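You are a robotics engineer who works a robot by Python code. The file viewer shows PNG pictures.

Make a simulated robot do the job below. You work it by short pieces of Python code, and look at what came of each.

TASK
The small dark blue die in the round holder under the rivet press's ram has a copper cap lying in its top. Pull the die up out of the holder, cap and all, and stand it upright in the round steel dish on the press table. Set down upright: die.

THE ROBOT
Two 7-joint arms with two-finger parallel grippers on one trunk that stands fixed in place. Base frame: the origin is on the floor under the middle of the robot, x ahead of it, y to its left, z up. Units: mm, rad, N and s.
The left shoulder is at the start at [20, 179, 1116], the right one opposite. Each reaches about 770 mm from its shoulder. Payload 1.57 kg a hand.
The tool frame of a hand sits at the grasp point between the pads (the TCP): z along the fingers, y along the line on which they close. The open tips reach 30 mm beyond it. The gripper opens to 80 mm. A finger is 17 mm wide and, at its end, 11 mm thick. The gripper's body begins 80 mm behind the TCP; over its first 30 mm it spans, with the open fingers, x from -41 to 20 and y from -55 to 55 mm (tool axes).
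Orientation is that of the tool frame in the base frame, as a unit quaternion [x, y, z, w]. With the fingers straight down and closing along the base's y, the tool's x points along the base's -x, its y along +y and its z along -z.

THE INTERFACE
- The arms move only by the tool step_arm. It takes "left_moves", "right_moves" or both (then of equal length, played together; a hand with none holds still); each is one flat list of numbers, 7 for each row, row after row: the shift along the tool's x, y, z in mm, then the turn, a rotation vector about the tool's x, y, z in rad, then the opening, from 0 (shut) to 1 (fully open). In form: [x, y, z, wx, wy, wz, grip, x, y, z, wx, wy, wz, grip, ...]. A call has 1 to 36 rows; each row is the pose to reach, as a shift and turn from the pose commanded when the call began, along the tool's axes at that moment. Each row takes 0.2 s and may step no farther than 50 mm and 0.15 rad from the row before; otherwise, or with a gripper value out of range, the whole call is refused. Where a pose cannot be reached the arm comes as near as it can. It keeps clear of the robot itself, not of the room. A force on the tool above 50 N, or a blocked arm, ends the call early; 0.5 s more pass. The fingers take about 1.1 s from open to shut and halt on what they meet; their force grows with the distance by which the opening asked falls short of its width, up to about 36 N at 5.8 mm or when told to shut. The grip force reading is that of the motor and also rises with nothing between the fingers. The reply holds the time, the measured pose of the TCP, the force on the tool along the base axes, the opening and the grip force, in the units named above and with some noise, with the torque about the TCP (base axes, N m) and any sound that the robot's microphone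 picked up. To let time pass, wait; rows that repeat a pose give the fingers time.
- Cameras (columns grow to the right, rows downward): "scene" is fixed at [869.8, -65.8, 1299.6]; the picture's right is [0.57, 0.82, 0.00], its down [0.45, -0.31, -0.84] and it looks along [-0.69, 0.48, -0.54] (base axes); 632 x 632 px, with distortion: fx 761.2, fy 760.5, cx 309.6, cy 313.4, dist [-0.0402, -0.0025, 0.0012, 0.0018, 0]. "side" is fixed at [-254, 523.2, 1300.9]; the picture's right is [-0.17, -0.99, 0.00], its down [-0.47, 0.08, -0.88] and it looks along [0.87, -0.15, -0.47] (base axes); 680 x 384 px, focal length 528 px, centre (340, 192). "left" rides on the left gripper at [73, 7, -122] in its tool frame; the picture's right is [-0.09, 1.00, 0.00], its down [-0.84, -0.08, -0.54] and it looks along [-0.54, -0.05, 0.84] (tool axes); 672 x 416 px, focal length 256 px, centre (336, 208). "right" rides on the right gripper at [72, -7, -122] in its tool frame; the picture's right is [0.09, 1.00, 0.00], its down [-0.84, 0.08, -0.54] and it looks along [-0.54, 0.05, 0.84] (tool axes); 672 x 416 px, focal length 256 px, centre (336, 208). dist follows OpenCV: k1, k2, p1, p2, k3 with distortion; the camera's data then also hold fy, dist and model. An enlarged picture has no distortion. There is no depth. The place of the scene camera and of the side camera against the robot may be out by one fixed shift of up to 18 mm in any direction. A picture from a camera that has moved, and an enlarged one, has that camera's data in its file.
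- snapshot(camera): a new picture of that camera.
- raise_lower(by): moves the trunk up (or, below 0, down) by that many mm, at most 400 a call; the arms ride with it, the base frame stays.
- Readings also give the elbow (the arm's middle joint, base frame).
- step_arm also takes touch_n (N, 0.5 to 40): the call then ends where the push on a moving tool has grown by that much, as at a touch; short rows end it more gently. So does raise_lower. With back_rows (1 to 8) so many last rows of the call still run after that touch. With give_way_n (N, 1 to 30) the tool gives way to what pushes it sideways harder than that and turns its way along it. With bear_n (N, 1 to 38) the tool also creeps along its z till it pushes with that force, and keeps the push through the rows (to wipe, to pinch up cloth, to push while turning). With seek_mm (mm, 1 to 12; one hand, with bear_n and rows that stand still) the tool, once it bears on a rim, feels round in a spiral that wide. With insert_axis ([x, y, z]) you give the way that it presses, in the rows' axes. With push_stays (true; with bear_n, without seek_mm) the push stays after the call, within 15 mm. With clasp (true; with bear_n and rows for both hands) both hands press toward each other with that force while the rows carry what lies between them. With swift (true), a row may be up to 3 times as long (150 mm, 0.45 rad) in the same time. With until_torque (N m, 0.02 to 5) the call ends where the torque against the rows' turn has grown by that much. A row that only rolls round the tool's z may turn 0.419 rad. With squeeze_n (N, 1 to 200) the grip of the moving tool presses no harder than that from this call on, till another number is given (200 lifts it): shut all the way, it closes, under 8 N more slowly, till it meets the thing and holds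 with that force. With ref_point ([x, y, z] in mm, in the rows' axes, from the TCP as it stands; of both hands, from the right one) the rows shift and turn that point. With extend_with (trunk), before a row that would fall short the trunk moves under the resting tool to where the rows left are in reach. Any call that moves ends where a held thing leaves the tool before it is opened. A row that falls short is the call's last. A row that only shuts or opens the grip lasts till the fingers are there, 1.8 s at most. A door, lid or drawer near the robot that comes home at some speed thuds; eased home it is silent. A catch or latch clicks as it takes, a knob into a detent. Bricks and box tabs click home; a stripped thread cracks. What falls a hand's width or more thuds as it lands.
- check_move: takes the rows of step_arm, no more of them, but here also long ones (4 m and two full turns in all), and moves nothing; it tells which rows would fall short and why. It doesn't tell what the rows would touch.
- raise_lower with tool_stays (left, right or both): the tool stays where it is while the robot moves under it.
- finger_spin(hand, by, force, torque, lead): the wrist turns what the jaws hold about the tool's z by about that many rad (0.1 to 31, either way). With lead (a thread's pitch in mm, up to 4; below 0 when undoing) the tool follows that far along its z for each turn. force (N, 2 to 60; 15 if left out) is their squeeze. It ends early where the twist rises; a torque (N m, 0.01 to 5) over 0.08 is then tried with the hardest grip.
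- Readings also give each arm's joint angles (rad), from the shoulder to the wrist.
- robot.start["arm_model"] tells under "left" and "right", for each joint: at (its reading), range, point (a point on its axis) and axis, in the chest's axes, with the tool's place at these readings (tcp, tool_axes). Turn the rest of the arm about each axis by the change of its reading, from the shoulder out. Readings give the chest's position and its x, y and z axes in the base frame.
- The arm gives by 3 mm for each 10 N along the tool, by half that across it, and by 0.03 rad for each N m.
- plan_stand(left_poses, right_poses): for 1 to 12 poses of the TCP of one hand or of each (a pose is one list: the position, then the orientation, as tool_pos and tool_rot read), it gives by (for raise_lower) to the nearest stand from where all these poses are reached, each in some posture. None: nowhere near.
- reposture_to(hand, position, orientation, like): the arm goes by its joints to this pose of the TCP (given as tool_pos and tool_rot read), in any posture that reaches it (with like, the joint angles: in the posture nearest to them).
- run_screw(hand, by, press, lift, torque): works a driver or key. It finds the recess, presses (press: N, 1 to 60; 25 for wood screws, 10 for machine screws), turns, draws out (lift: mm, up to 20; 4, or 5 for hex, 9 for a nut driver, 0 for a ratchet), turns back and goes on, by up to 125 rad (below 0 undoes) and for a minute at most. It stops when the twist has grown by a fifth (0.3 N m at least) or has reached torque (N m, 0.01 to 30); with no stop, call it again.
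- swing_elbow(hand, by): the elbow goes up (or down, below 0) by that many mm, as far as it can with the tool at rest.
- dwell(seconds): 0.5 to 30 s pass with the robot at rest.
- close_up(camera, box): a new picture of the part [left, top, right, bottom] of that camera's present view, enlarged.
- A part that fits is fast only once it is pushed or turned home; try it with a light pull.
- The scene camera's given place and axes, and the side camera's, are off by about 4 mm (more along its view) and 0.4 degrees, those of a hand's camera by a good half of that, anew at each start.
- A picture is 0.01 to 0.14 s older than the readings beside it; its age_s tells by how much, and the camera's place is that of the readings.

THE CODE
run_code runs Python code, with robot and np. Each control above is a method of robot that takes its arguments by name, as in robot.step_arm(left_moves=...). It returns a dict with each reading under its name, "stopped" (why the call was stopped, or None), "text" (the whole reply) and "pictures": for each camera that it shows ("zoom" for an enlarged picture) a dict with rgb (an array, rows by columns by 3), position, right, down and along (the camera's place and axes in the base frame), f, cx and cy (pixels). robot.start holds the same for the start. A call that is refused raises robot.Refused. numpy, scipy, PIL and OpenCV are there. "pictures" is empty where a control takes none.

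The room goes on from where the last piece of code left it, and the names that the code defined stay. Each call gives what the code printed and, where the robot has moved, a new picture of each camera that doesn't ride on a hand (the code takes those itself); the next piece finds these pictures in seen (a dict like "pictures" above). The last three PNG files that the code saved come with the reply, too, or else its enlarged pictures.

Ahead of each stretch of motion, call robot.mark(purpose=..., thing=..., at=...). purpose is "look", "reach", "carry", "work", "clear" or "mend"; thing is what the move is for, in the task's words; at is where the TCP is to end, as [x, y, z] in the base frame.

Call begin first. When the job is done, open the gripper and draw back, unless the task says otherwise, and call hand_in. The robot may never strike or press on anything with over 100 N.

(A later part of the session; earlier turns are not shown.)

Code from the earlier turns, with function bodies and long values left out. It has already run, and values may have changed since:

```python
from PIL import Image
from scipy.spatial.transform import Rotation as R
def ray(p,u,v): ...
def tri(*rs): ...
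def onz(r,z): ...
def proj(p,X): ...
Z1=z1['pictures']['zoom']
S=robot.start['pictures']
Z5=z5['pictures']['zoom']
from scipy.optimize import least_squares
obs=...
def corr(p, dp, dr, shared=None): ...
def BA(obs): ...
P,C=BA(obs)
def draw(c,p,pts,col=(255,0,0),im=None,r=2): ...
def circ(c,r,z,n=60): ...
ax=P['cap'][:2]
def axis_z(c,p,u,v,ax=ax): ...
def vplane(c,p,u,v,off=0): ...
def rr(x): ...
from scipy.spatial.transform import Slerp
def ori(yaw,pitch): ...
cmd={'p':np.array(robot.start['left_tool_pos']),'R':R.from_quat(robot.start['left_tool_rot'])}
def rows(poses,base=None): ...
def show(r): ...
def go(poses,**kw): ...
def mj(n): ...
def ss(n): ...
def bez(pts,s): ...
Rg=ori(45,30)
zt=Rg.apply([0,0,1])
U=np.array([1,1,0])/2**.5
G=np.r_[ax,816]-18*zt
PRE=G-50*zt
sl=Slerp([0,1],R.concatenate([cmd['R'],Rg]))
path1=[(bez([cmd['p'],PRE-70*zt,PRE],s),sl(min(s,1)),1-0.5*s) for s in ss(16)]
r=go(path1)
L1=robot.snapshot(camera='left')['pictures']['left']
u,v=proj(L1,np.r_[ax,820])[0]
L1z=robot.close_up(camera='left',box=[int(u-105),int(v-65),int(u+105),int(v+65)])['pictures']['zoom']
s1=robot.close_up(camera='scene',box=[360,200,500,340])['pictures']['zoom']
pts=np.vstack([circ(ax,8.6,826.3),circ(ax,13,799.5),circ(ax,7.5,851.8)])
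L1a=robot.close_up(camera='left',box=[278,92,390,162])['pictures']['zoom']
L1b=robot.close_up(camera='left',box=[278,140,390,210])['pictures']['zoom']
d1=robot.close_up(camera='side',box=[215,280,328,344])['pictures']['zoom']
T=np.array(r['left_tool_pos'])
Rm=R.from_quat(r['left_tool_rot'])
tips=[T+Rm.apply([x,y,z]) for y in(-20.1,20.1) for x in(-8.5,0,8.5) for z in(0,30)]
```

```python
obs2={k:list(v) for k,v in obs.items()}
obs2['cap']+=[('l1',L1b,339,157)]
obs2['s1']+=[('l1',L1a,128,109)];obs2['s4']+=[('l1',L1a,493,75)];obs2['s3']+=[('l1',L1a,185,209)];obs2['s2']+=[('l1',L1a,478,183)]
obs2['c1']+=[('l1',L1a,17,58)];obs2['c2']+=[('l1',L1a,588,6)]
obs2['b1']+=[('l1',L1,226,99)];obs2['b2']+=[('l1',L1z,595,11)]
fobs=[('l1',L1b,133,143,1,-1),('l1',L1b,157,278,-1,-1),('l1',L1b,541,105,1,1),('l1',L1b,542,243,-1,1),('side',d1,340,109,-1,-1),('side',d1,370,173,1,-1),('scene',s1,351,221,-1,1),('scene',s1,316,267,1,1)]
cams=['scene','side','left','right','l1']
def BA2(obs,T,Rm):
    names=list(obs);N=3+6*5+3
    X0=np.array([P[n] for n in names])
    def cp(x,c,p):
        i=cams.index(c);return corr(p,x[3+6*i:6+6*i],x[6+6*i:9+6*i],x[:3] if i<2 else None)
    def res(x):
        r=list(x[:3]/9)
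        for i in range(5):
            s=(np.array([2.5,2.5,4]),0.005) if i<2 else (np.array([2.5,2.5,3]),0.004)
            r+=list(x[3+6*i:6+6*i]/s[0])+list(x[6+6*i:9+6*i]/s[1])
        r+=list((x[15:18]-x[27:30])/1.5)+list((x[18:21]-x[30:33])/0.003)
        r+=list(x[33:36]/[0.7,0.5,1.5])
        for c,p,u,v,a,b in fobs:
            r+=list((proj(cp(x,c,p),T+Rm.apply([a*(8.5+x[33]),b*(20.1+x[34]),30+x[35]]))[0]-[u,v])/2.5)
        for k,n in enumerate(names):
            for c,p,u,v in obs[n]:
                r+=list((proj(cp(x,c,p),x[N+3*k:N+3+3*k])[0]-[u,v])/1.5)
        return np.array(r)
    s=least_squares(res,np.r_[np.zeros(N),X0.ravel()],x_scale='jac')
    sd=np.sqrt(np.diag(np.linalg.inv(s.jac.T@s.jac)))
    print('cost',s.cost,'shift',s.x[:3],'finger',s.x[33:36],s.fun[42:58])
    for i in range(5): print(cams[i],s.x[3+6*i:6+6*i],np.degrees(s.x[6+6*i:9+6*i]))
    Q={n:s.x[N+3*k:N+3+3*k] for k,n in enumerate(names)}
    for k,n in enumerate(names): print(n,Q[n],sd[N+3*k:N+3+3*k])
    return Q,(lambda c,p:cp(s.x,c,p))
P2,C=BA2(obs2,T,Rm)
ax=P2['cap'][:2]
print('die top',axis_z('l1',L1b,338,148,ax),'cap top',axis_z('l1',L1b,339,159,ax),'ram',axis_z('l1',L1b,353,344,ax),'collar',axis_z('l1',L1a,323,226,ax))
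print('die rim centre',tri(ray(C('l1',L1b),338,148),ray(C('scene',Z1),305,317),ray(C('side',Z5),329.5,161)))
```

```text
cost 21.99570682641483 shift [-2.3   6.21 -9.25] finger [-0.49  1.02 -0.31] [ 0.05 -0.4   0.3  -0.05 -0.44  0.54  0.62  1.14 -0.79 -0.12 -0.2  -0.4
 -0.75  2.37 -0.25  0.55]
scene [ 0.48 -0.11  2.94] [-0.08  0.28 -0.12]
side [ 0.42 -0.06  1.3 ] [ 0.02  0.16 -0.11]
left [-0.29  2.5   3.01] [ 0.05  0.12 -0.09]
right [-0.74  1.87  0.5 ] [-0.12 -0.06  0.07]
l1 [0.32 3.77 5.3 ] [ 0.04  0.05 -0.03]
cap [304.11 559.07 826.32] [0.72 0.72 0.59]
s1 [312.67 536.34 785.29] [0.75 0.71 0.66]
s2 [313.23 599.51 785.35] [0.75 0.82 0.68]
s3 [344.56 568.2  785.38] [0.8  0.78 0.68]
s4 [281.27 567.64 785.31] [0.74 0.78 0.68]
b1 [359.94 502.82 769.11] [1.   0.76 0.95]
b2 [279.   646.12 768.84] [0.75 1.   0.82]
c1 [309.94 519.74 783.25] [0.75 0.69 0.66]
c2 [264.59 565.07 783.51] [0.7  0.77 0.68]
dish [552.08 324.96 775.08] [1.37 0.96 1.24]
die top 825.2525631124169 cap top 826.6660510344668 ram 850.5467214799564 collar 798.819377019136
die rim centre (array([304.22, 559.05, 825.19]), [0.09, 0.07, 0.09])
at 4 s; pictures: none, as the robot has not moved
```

```python
ax=np.array([304.2,559.05])
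cmd['p'],cmd['R']=T.copy(),Rm
G=np.r_[ax,815.3]-18*zt
robot.mark(purpose='reach',thing='small dark blue die',at=[float(x) for x in G])
sl=Slerp([0,1],R.concatenate([cmd['R'],Rg]));p0=cmd['p'].copy()
r=go([(p0+(G-p0)*s,sl(min(s,1)),0.5-0.1*s) for s in ss(7)])
def views(box=[266,95,406,225],sbox=[400,210,520,330],dbox=[205,275,318,339]):
    a=robot.close_up(camera='left',box=box)['pictures']['zoom'];b=robot.close_up(camera='scene',box=sbox)['pictures']['zoom'];c=robot.close_up(camera='side',box=dbox)['pictures']['zoom']
    return a,b,c
V2=views()
```

```text
{'t': 5.4, 'stopped': None, 'left_tool_pos': [293.1, 547.7, 823.6], 'left_tool_rot': [-0.331, 0.801, 0.193, 0.46], 'left_ft_force': [-0.1, 0.1, 0.9], 'left_wrist_torque': [0.01, -0.01, -0.02], 'left_width': 33.3, 'left_finger_force': 0.0, 'left_joint angles': [1.417, 1.824, -2.192, 2.061, -0.18, -0.941, 2.066], 'left_elbow': [-28.1, 468.0, 1107.7], 'chest position': [0.7, -0.4, 1116.6]}
at 5 s; pictures: scene, side, 030_zoom.png, 031_zoom.png, 032_zoom.png
```

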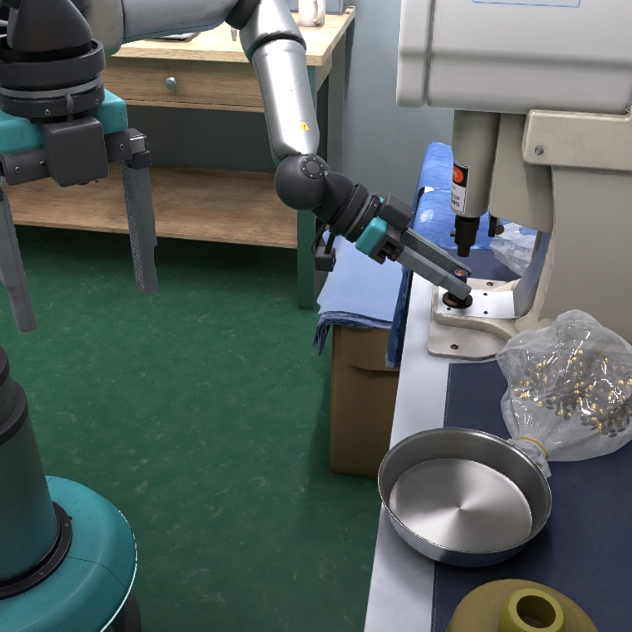

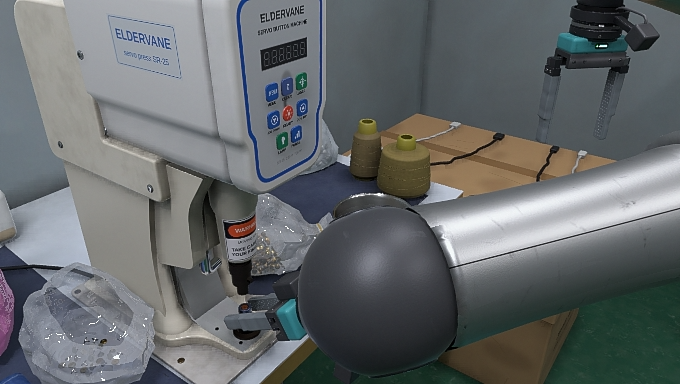

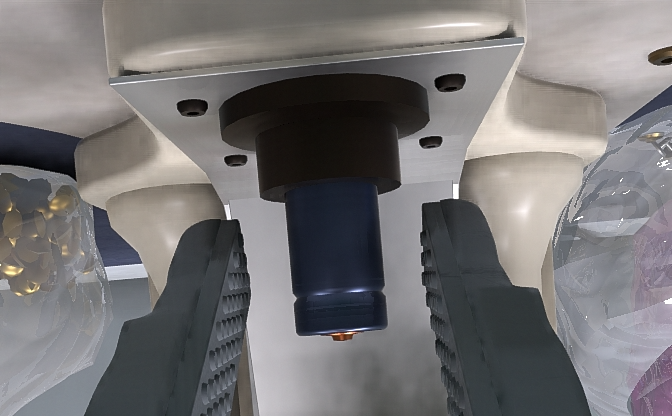

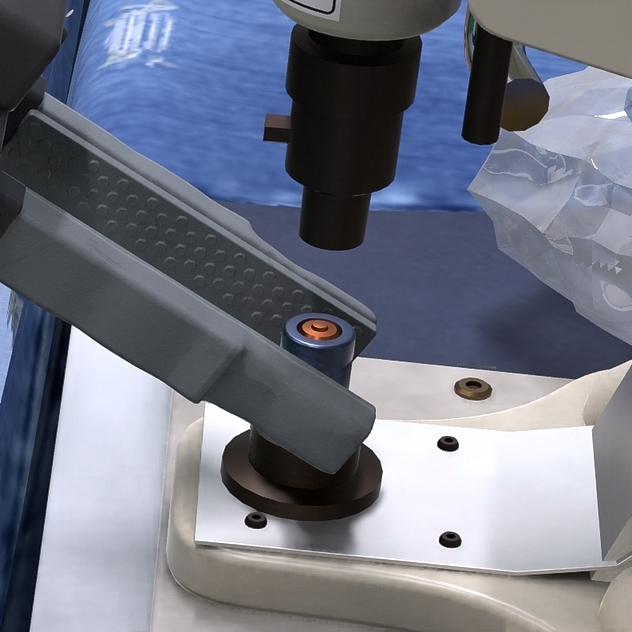

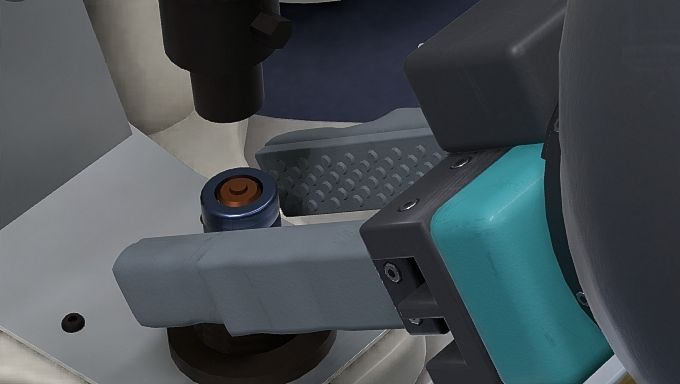

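```python
r=go([(cmd['p'],cmd['R'],0.0)],squeeze_n=25)
V3=views();T3=r
```

```text
{'t': 6.3, 'stopped': None, 'left_tool_pos': [293.0, 548.0, 823.7], 'left_tool_rot': [-0.331, 0.801, 0.193, 0.46], 'left_ft_force': [1.2, 0.0, -0.3], 'left_wrist_torque': [0.0, -0.03, -0.04], 'left_width': 16.3, 'left_finger_force': 23.9, 'left_joint angles': [1.417, 1.824, -2.192, 2.061, -0.178, -0.939, 2.066], 'left_elbow': [-28.1, 468.0, 1107.7], 'chest position': [0.7, -0.4, 1116.6]}
at 6 s; pictures: scene, side, 035_zoom.png, 036_zoom.png, 037_zoom.png
```

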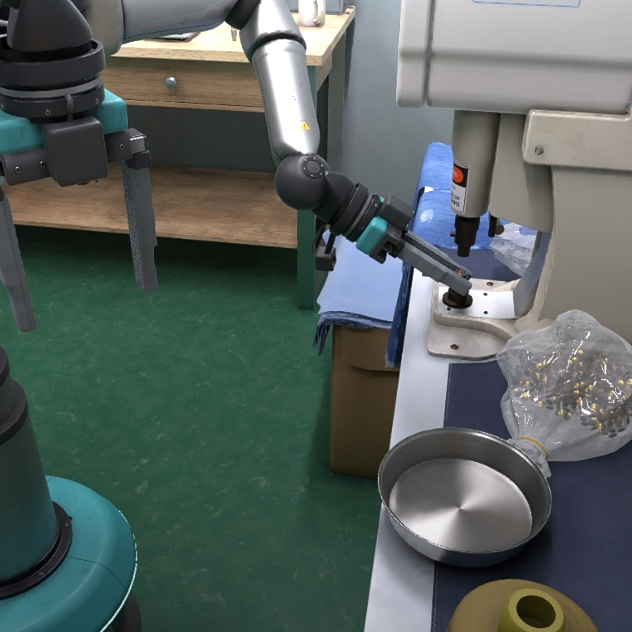

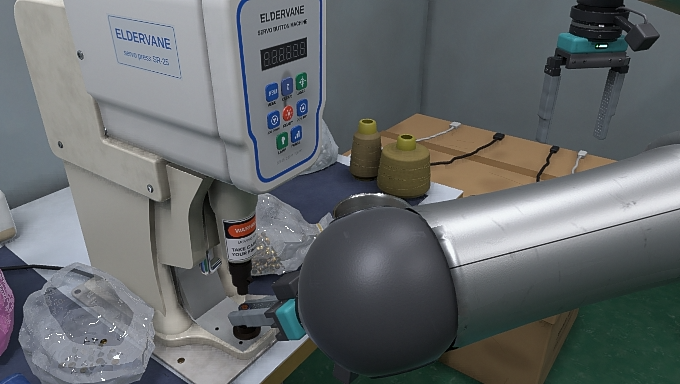

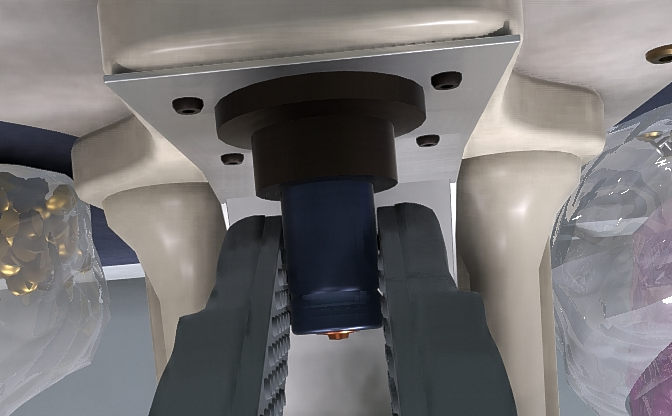

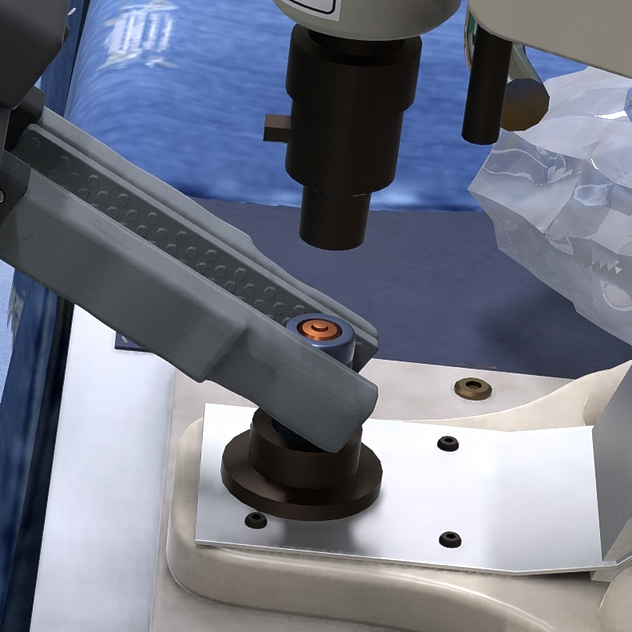

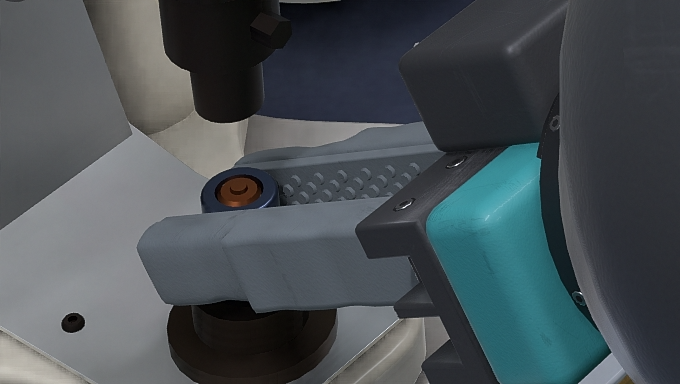

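```python
p0=cmd['p'].copy();UP=p0+[0,0,18]
robot.mark(purpose='work',thing='pull the die up out of the holder',at=[float(x) for x in UP])
r=go([(p0+(UP-p0)*s,Rg,0.0) for s in ss(9)],touch_n=22)
V4=views()
```

```text
{'t': 8.3, 'stopped': None, 'left_tool_pos': [292.0, 547.7, 841.9], 'left_tool_rot': [-0.33, 0.802, 0.191, 0.46], 'left_ft_force': [0.8, -0.1, -1.2], 'left_wrist_torque': [-0.03, 0.0, 0.02], 'left_width': 16.3, 'left_finger_force': 24.3, 'left_joint angles': [1.41, 1.871, -2.122, 2.105, -0.119, -0.934, 1.983], 'left_elbow': [-46.5, 466.5, 1110.0], 'chest position': [0.7, -0.4, 1116.6]}
at 8 s; pictures: scene, side, 040_zoom.png, 041_zoom.png, 042_zoom.png
```

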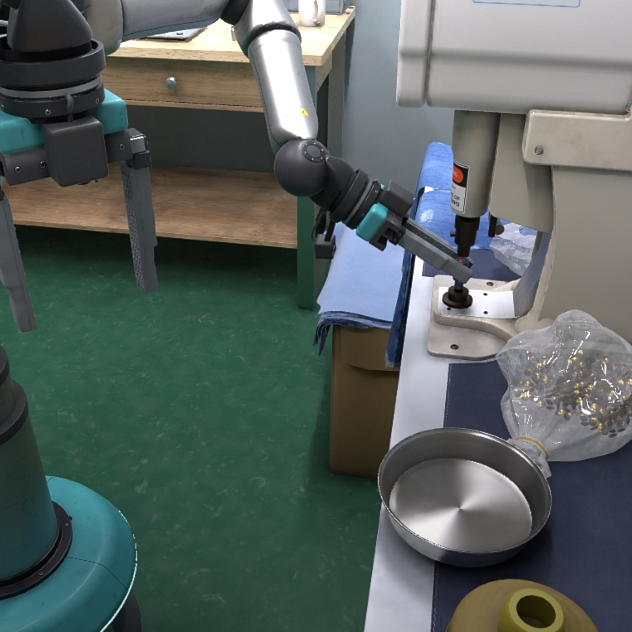

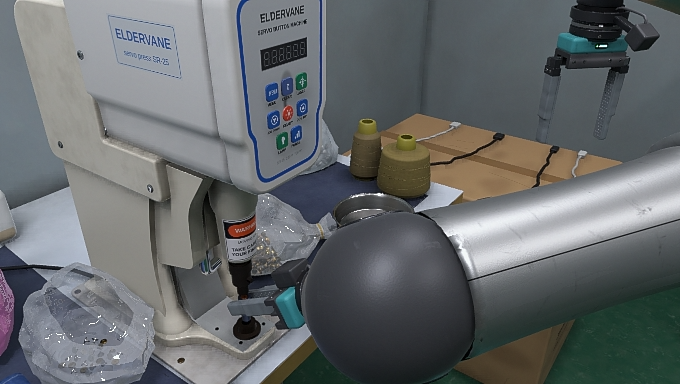

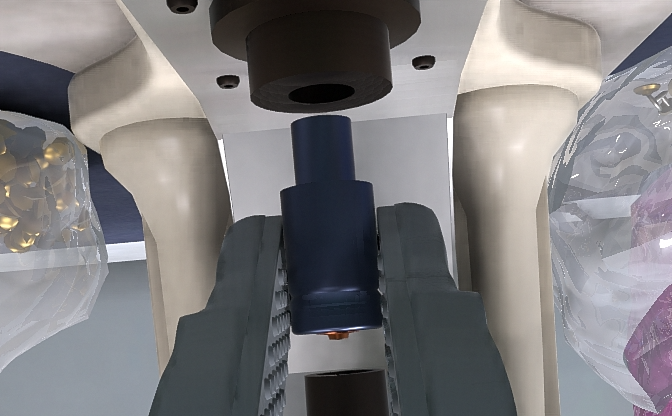

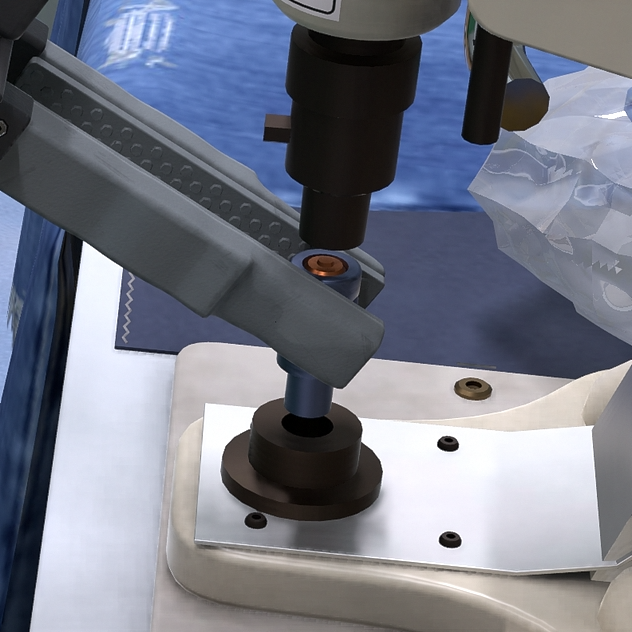

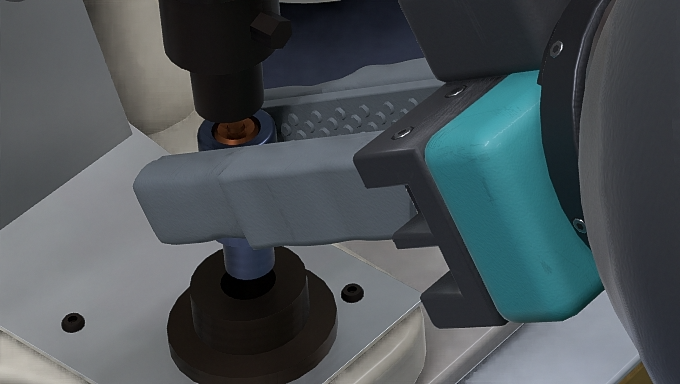

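```python
T4=np.array(r['left_tool_pos']);R4=R.from_quat(r['left_tool_rot'])
foot,e=tri(ray(C('l1',V4[0]),320.5,122),ray(C('scene',V4[1]),308,405),ray(C('side',V4[2]),249,264));print('foot',foot,e)
top,e=tri(ray(C('l1',V4[0]),337,330),ray(C('scene',V4[1]),326,267));print('top',top,e)
footT=R4.inv().apply(foot-T4);print(footT, foot-T4)
dish=P2['dish'];Rd=ori(20,30);Vv=np.array([1,-1,0])/2**.5
F0=cmd['p']+Rg.apply(footT);F1=dish+[0,0,9]
from scipy.interpolate import BSpline
cp=np.array([F0,F0-30*U,F0-62*U+[0,0,0],F0-62*U+110*Vv+[0,0,30],dish-35*U-90*Vv+[0,0,68],dish+[0,0,62],F1])
kn=np.r_[[0]*4,0.25,0.5,0.75,[1]*4];bs=BSpline(kn,cp,3)
tt=np.linspace(0,1,1000);pp=bs(tt);sarc=np.r_[0,np.cumsum(np.linalg.norm(np.diff(pp,axis=0),axis=1))];print(sarc[-1])
path2=[]
for s in ss(26):
    f=bs(np.interp(s,0.5*sarc/sarc[-1]+0.5*tt,tt));a=np.clip(((f-F0)@Vv-10)/320,0,1)
    Rr=ori(45-25*(3*a*a-2*a**3),30);path2.append((f-Rr.apply(footT),Rr,0.0))
    print(round((f-F0)@U,1),round((f-F0)@Vv,1),round(f[2],1),'r dish',round(np.linalg.norm((f-dish)[:2])))
for uv in[(497,355),(502,410),(515,440)]:
    print('bag',[np.round([(onz(ray(C('scene',S['scene']),*uv),z)-F0)@w for w in(U,Vv)]) for z in(775,820)])
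print(robot.check_move(left_moves=rows(path2))['text'])
```

```text
foot [303.28 559.12 805.28] [1.27, 0.9, 0.69]
top [303.61 559.28 843.33] [1.47, 1.47]
[23.54  0.05 32.32] [ 11.28  11.42 -36.62]
428.77257792442407
-1.7 0.0 805.8 r dish 341
-6.5 0.0 805.8 r dish 341
-13.8 0.1 805.8 r dish 342
-23.0 0.5 805.9 r dish 342
-33.2 1.8 806.2 r dish 342
-43.2 5.5 807.3 r dish 339
-51.5 13.6 809.5 r dish 333
-56.9 27.2 813.2 r dish 321
-59.7 45.5 817.9 r dish 303
-60.2 67.2 823.0 r dish 282
-58.8 91.3 827.9 r dish 259
-55.7 117.0 832.2 r dish 233
-51.1 143.6 835.6 r dish 206
-45.3 170.6 837.9 r dish 179
-38.6 197.4 839.4 r dish 151
-31.2 223.6 840.2 r dish 124
-23.5 248.8 840.4 r dish 98
-15.7 272.5 839.8 r dish 73
-8.3 293.8 837.4 r dish 50
-1.8 311.9 832.3 r dish 31
3.3 325.6 823.9 r dish 16
6.6 334.4 813.1 r dish 7
8.3 338.8 801.9 r dish 2
9.0 340.4 792.5 r dish 0
9.1 340.8 786.3 r dish 0
9.1 340.9 784.1 r dish 0
bag [array([48., 96.]), array([ 40., 161.])]
bag [array([ 50., 195.]), array([ 42., 251.])]
bag [array([ 62., 240.]), array([ 53., 292.])]
every row is in reach
at 8 s; pictures: scene, side
```

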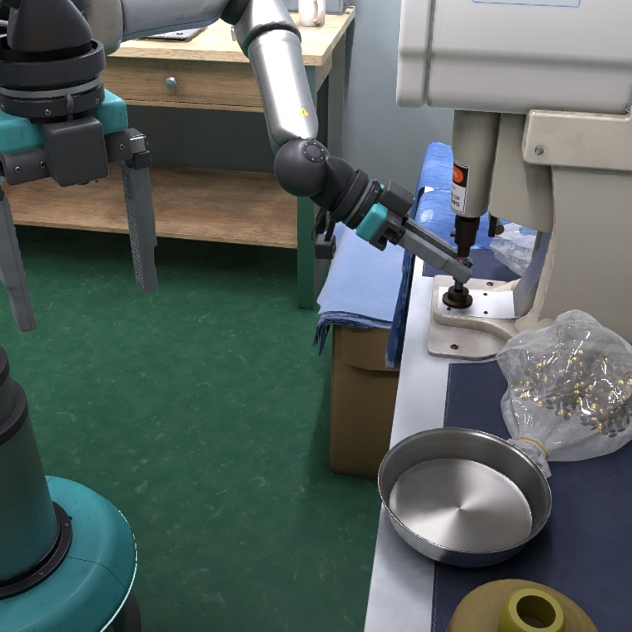

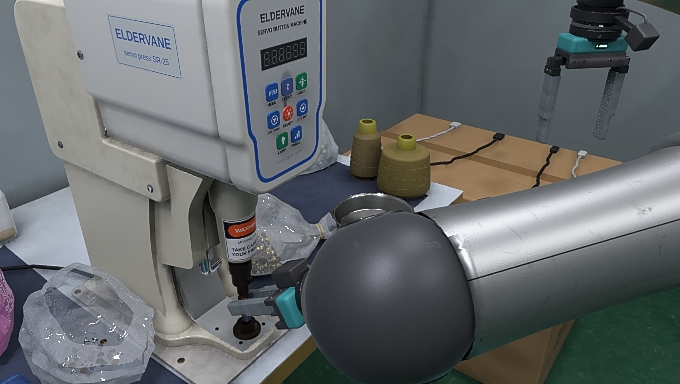

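```python
END=dish-Rd.apply(footT)
robot.mark(purpose='carry',thing='die with its copper cap to the round steel dish',at=[float(x) for x in END])
r=go(path2);print(cmd['p'])
V5=views(sbox=[400,425,520,545],dbox=[318,175,431,239])
```

```text
{'t': 13.9, 'stopped': None, 'left_tool_pos': [536.1, 317.2, 819.1], 'left_tool_rot': [-0.148, 0.854, 0.088, 0.491], 'left_ft_force': [0.6, 0.5, -0.5], 'left_wrist_torque': [-0.03, 0.0, 0.03], 'left_width': 16.3, 'left_finger_force': 24.1, 'left_joint angles': [1.415, 0.981, -2.042, 1.754, 0.084, -1.016, 1.946], 'left_elbow': [200.3, 406.4, 1073.9], 'chest position': [-0.1, 0.1, 1115.2]}
[536.85 319.36 820.63]
at 14 s; pictures: scene, side, 047_zoom.png, 048_zoom.png, 049_zoom.png
```

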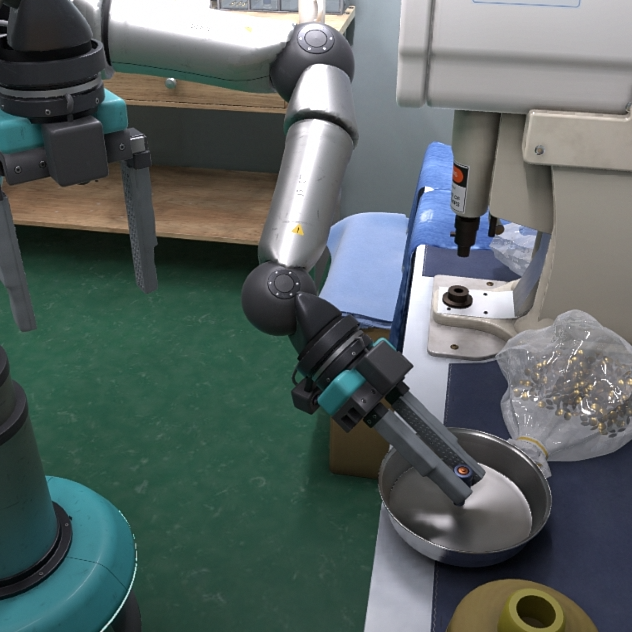

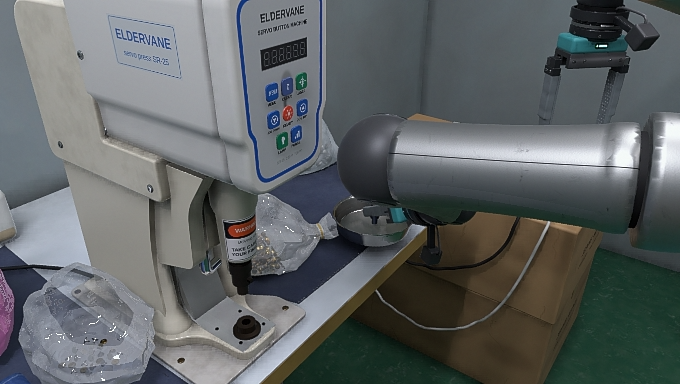

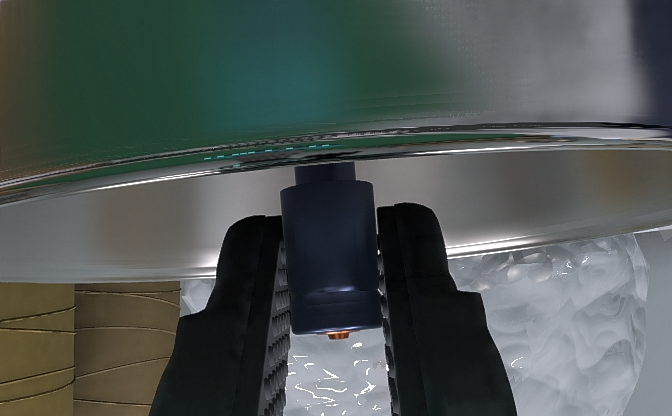

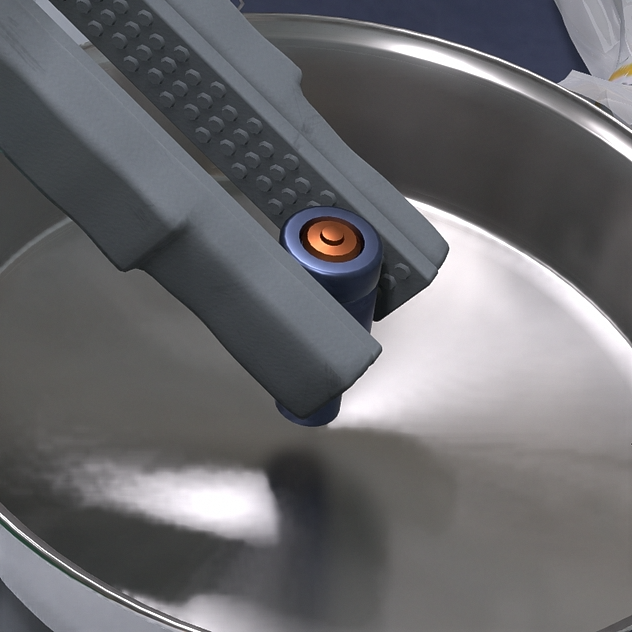

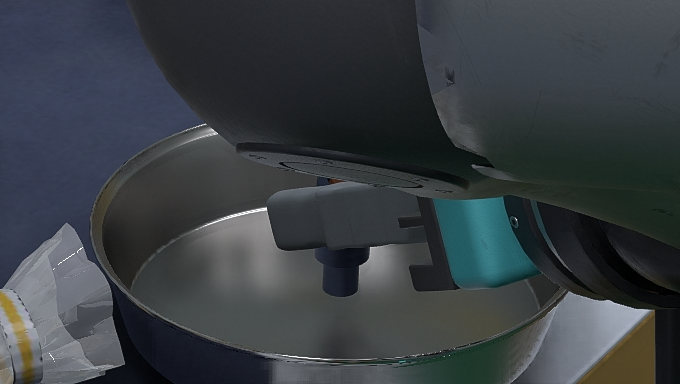

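```python
R5=R.from_quat(r['left_tool_rot']);R3=R.from_quat(T3['left_tool_rot'])
print('die axis',np.degrees(R5.apply(R3.inv().apply([0,0,1]))[:2]))
print('foot',tri(ray(C('scene',V5[1]),309,403),ray(C('side',V5[2]),340.5,288)))
p0=cmd['p'].copy()
r=go([(p0-[0,0,d],Rd,0.0) for d in(1.5,3.5,5,6,6.8,7.5,8.2,8.9,9.6,10.3,11)],touch_n=3)
print(r['text'][:400])
V6=views(sbox=[400,425,520,545],dbox=[318,185,431,249])
```

```text
die axis [ 0.01 -0.01]
foot (array([550.69, 323.46, 782.81]), [0.47, 0.47])
{'t': 16.1, 'stopped': "stopped in row 9 (left hand): the force on the tool changed by as much as was asked; the commanded pose now lies on the row's line, as far along as the tool got", 'left_tool_pos': [534.9, 319.1, 812.4], 'left_tool_rot': [-0.148, 0.854, 0.088, 0.491], 'left_ft_force': [-0.5, -0.4, 0.9], 'left_wrist_torque': [0.02, -0.02, 0.01], 'left_width': 16.3, 'left_finger_force': 24.2, 'left_joint angles': [1.395, 0.972, -2.037, 1.737, 0.07, -1.011, 1.958], 'left_elbow': [200.0, 404.7, 1070.9], 'chest position': [-0.2, 0.1, 1115.2]}
t: 16.1
left_tool_pos: [534.9, 319.1, 812.4]
left_tool_rot: [-0.148, 0.854, 0.088, 0.491]
left_ft_force: [-0.5, -0.4, 0.9]
left_wrist_torque: [0.02, -0.02, 0.01]
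left_width: 16.3
left_finger_force: 24.2
left_joint angles: [1.395, 0.972, -2.037, 1.737, 0.07, -1.011, 1.958]
left_elbow: [200.0, 404.7, 1070.9]
right_tool_pos: [393.8, 75.8, 1024.4]
right_tool_rot: [0.0, 1.0, 0.0, 0.0]
right_ft_force: [
at 16 s; pictures: scene, side, 052_zoom.png, 053_zoom.png, 054_zoom.png
```

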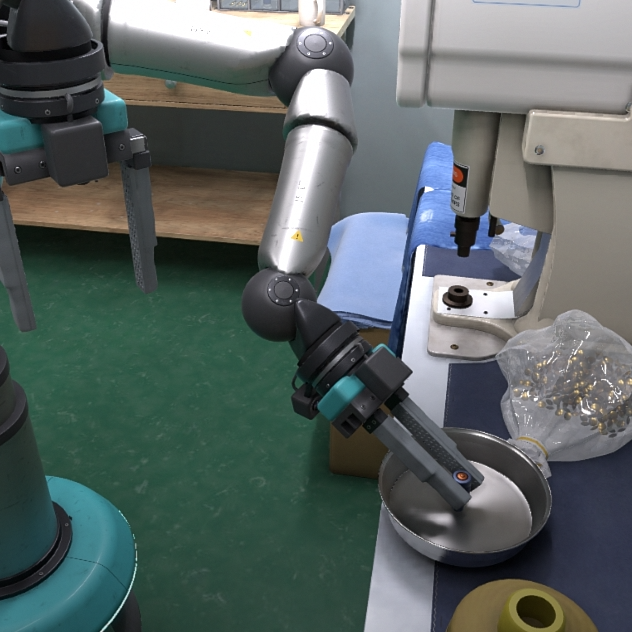

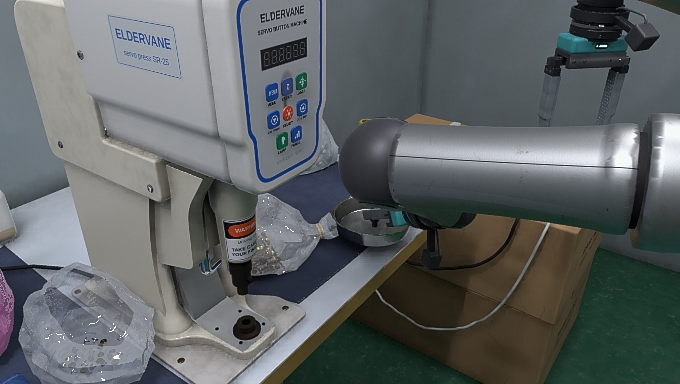

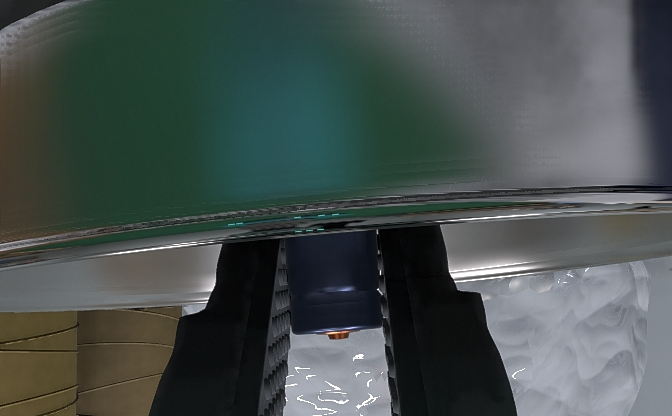

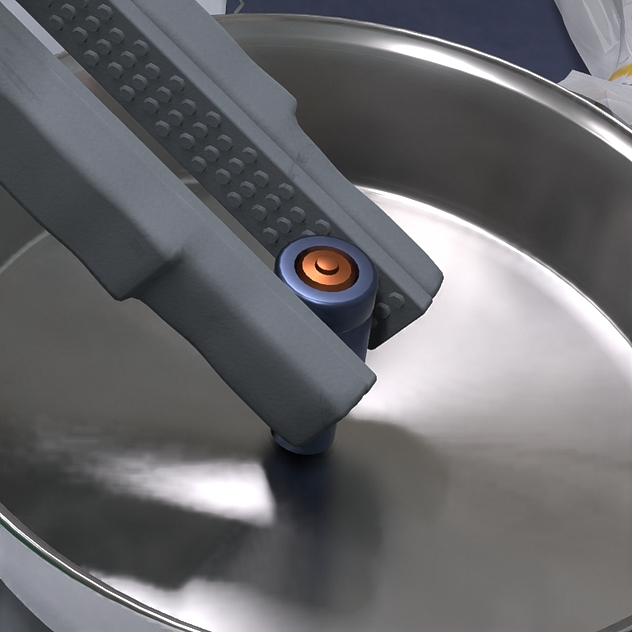

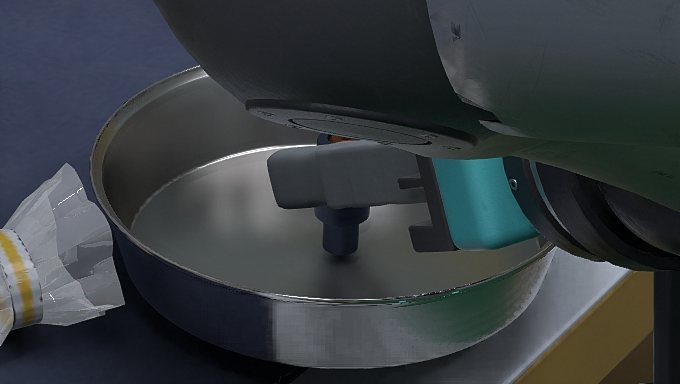

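```python
p0=cmd['p'].copy();Rc=cmd['R'];OUT=p0-90*Rc.apply([0,0,1])+[0,0,55]
robot.mark(purpose='clear',thing='die standing in the round steel dish',at=[float(x) for x in OUT])
r=go([(p0,Rc,g) for g in(0.25,0.31,0.40,0.55)])
V7=views(sbox=[400,425,520,545],dbox=[318,185,431,249])
path3=[(bez([p0,p0-25*Rc.apply([0,0,1])+[0,0,30],OUT],s),Rc,0.55+0.45*min(s,1)) for s in ss(9)]
print(robot.check_move(left_moves=rows(path3))['text'],OUT)
```

```text
{'t': 17.6, 'stopped': None, 'left_tool_pos': [534.9, 319.2, 812.3], 'left_tool_rot': [-0.148, 0.854, 0.088, 0.491], 'left_ft_force': [0.5, -0.2, -0.8], 'left_wrist_torque': [0.0, 0.0, 0.02], 'left_width': 44.0, 'left_finger_force': 0.1, 'left_joint angles': [1.395, 0.972, -2.037, 1.737, 0.07, -1.011, 1.958], 'left_elbow': [200.0, 404.7, 1070.9], 'chest position': [-0.2, 0.1, 1115.2]}
every row is in reach [461.77 292.49 912.61]
at 18 s; pictures: scene, side, 057_zoom.png, 058_zoom.png, 059_zoom.png
```

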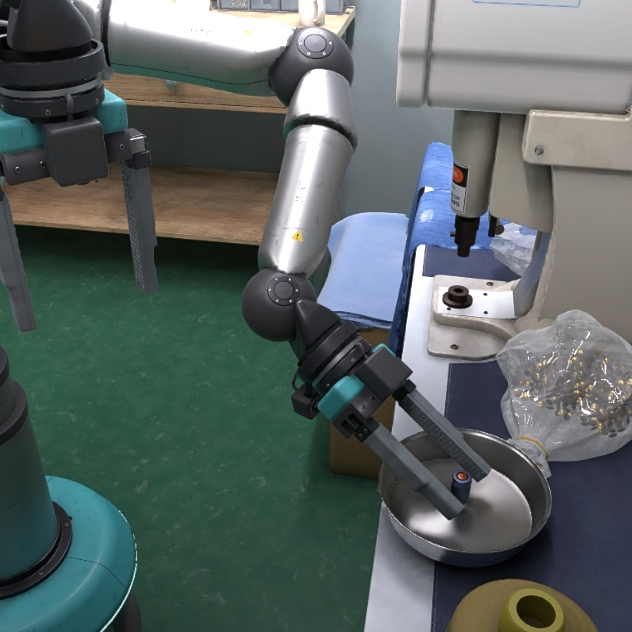

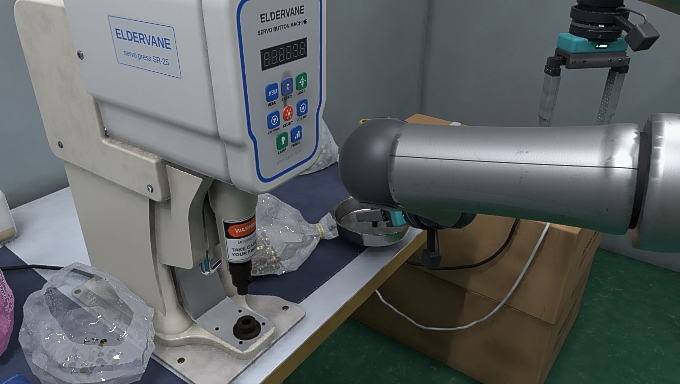

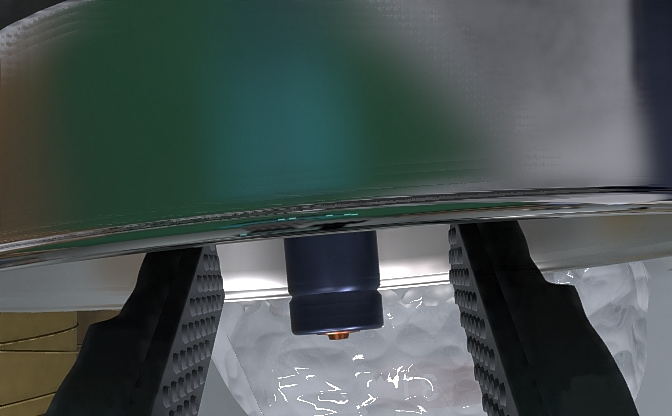

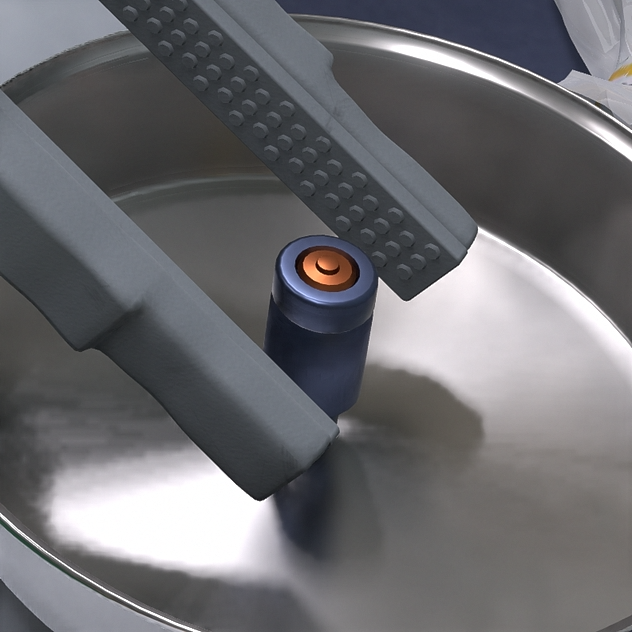

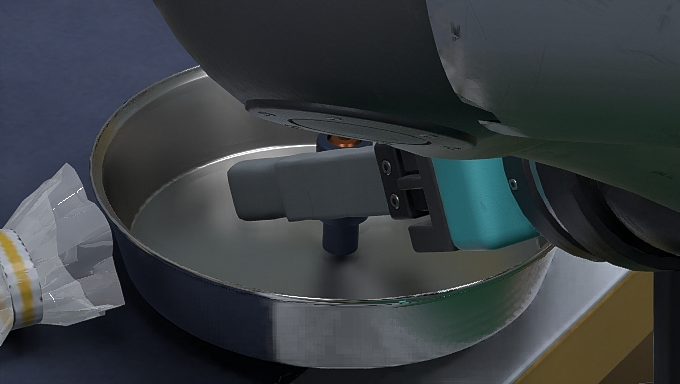

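```python
r=go(path3)
a=robot.close_up(camera='scene',box=[365,405,565,605]);b=robot.snapshot(camera='left')
Image.fromarray(a['pictures']['zoom']['rgb']).save('a.png');Image.fromarray(b['pictures']['left']['rgb'][::-1,::-1]).save('b.png')
```

```text
{'t': 19.8, 'stopped': None, 'left_tool_pos': [462.6, 292.5, 912.8], 'left_tool_rot': [-0.149, 0.854, 0.088, 0.491], 'left_ft_force': [-0.6, 0.0, 0.8], 'left_wrist_torque': [-0.04, 0.01, -0.03], 'left_width': 78.5, 'left_finger_force': 0.1, 'left_joint angles': [1.599, 1.203, -1.993, 2.25, 0.227, -1.3, 1.775], 'left_elbow': [149.9, 442.3, 1108.2], 'chest position': [-0.2, 0.1, 1115.2]}
at 20 s; pictures: scene, side, a.png, b.png
```

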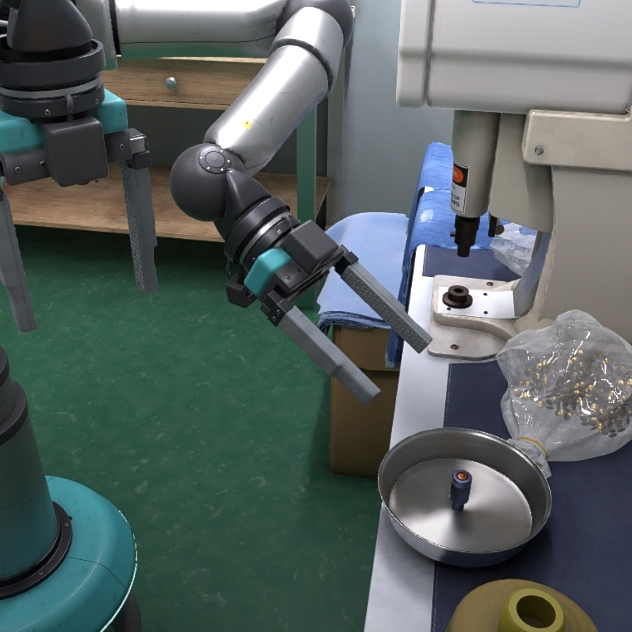

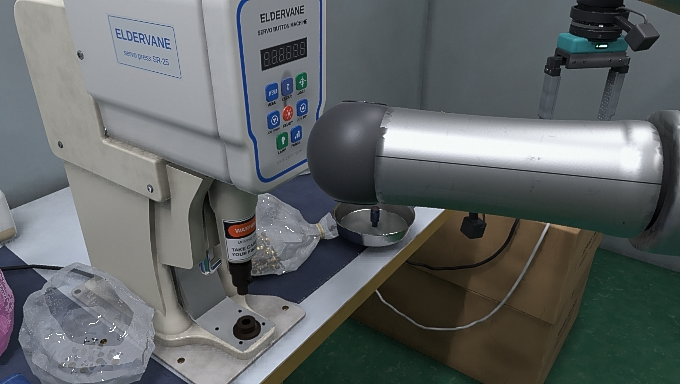

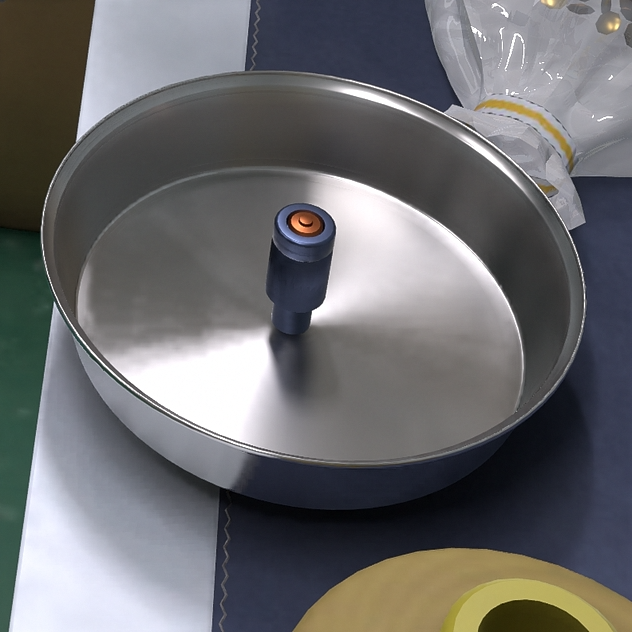

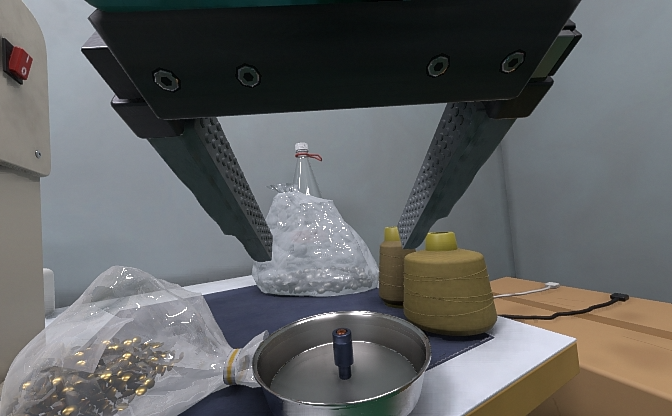

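Request:
hand_in()

```text
Handed in.
```

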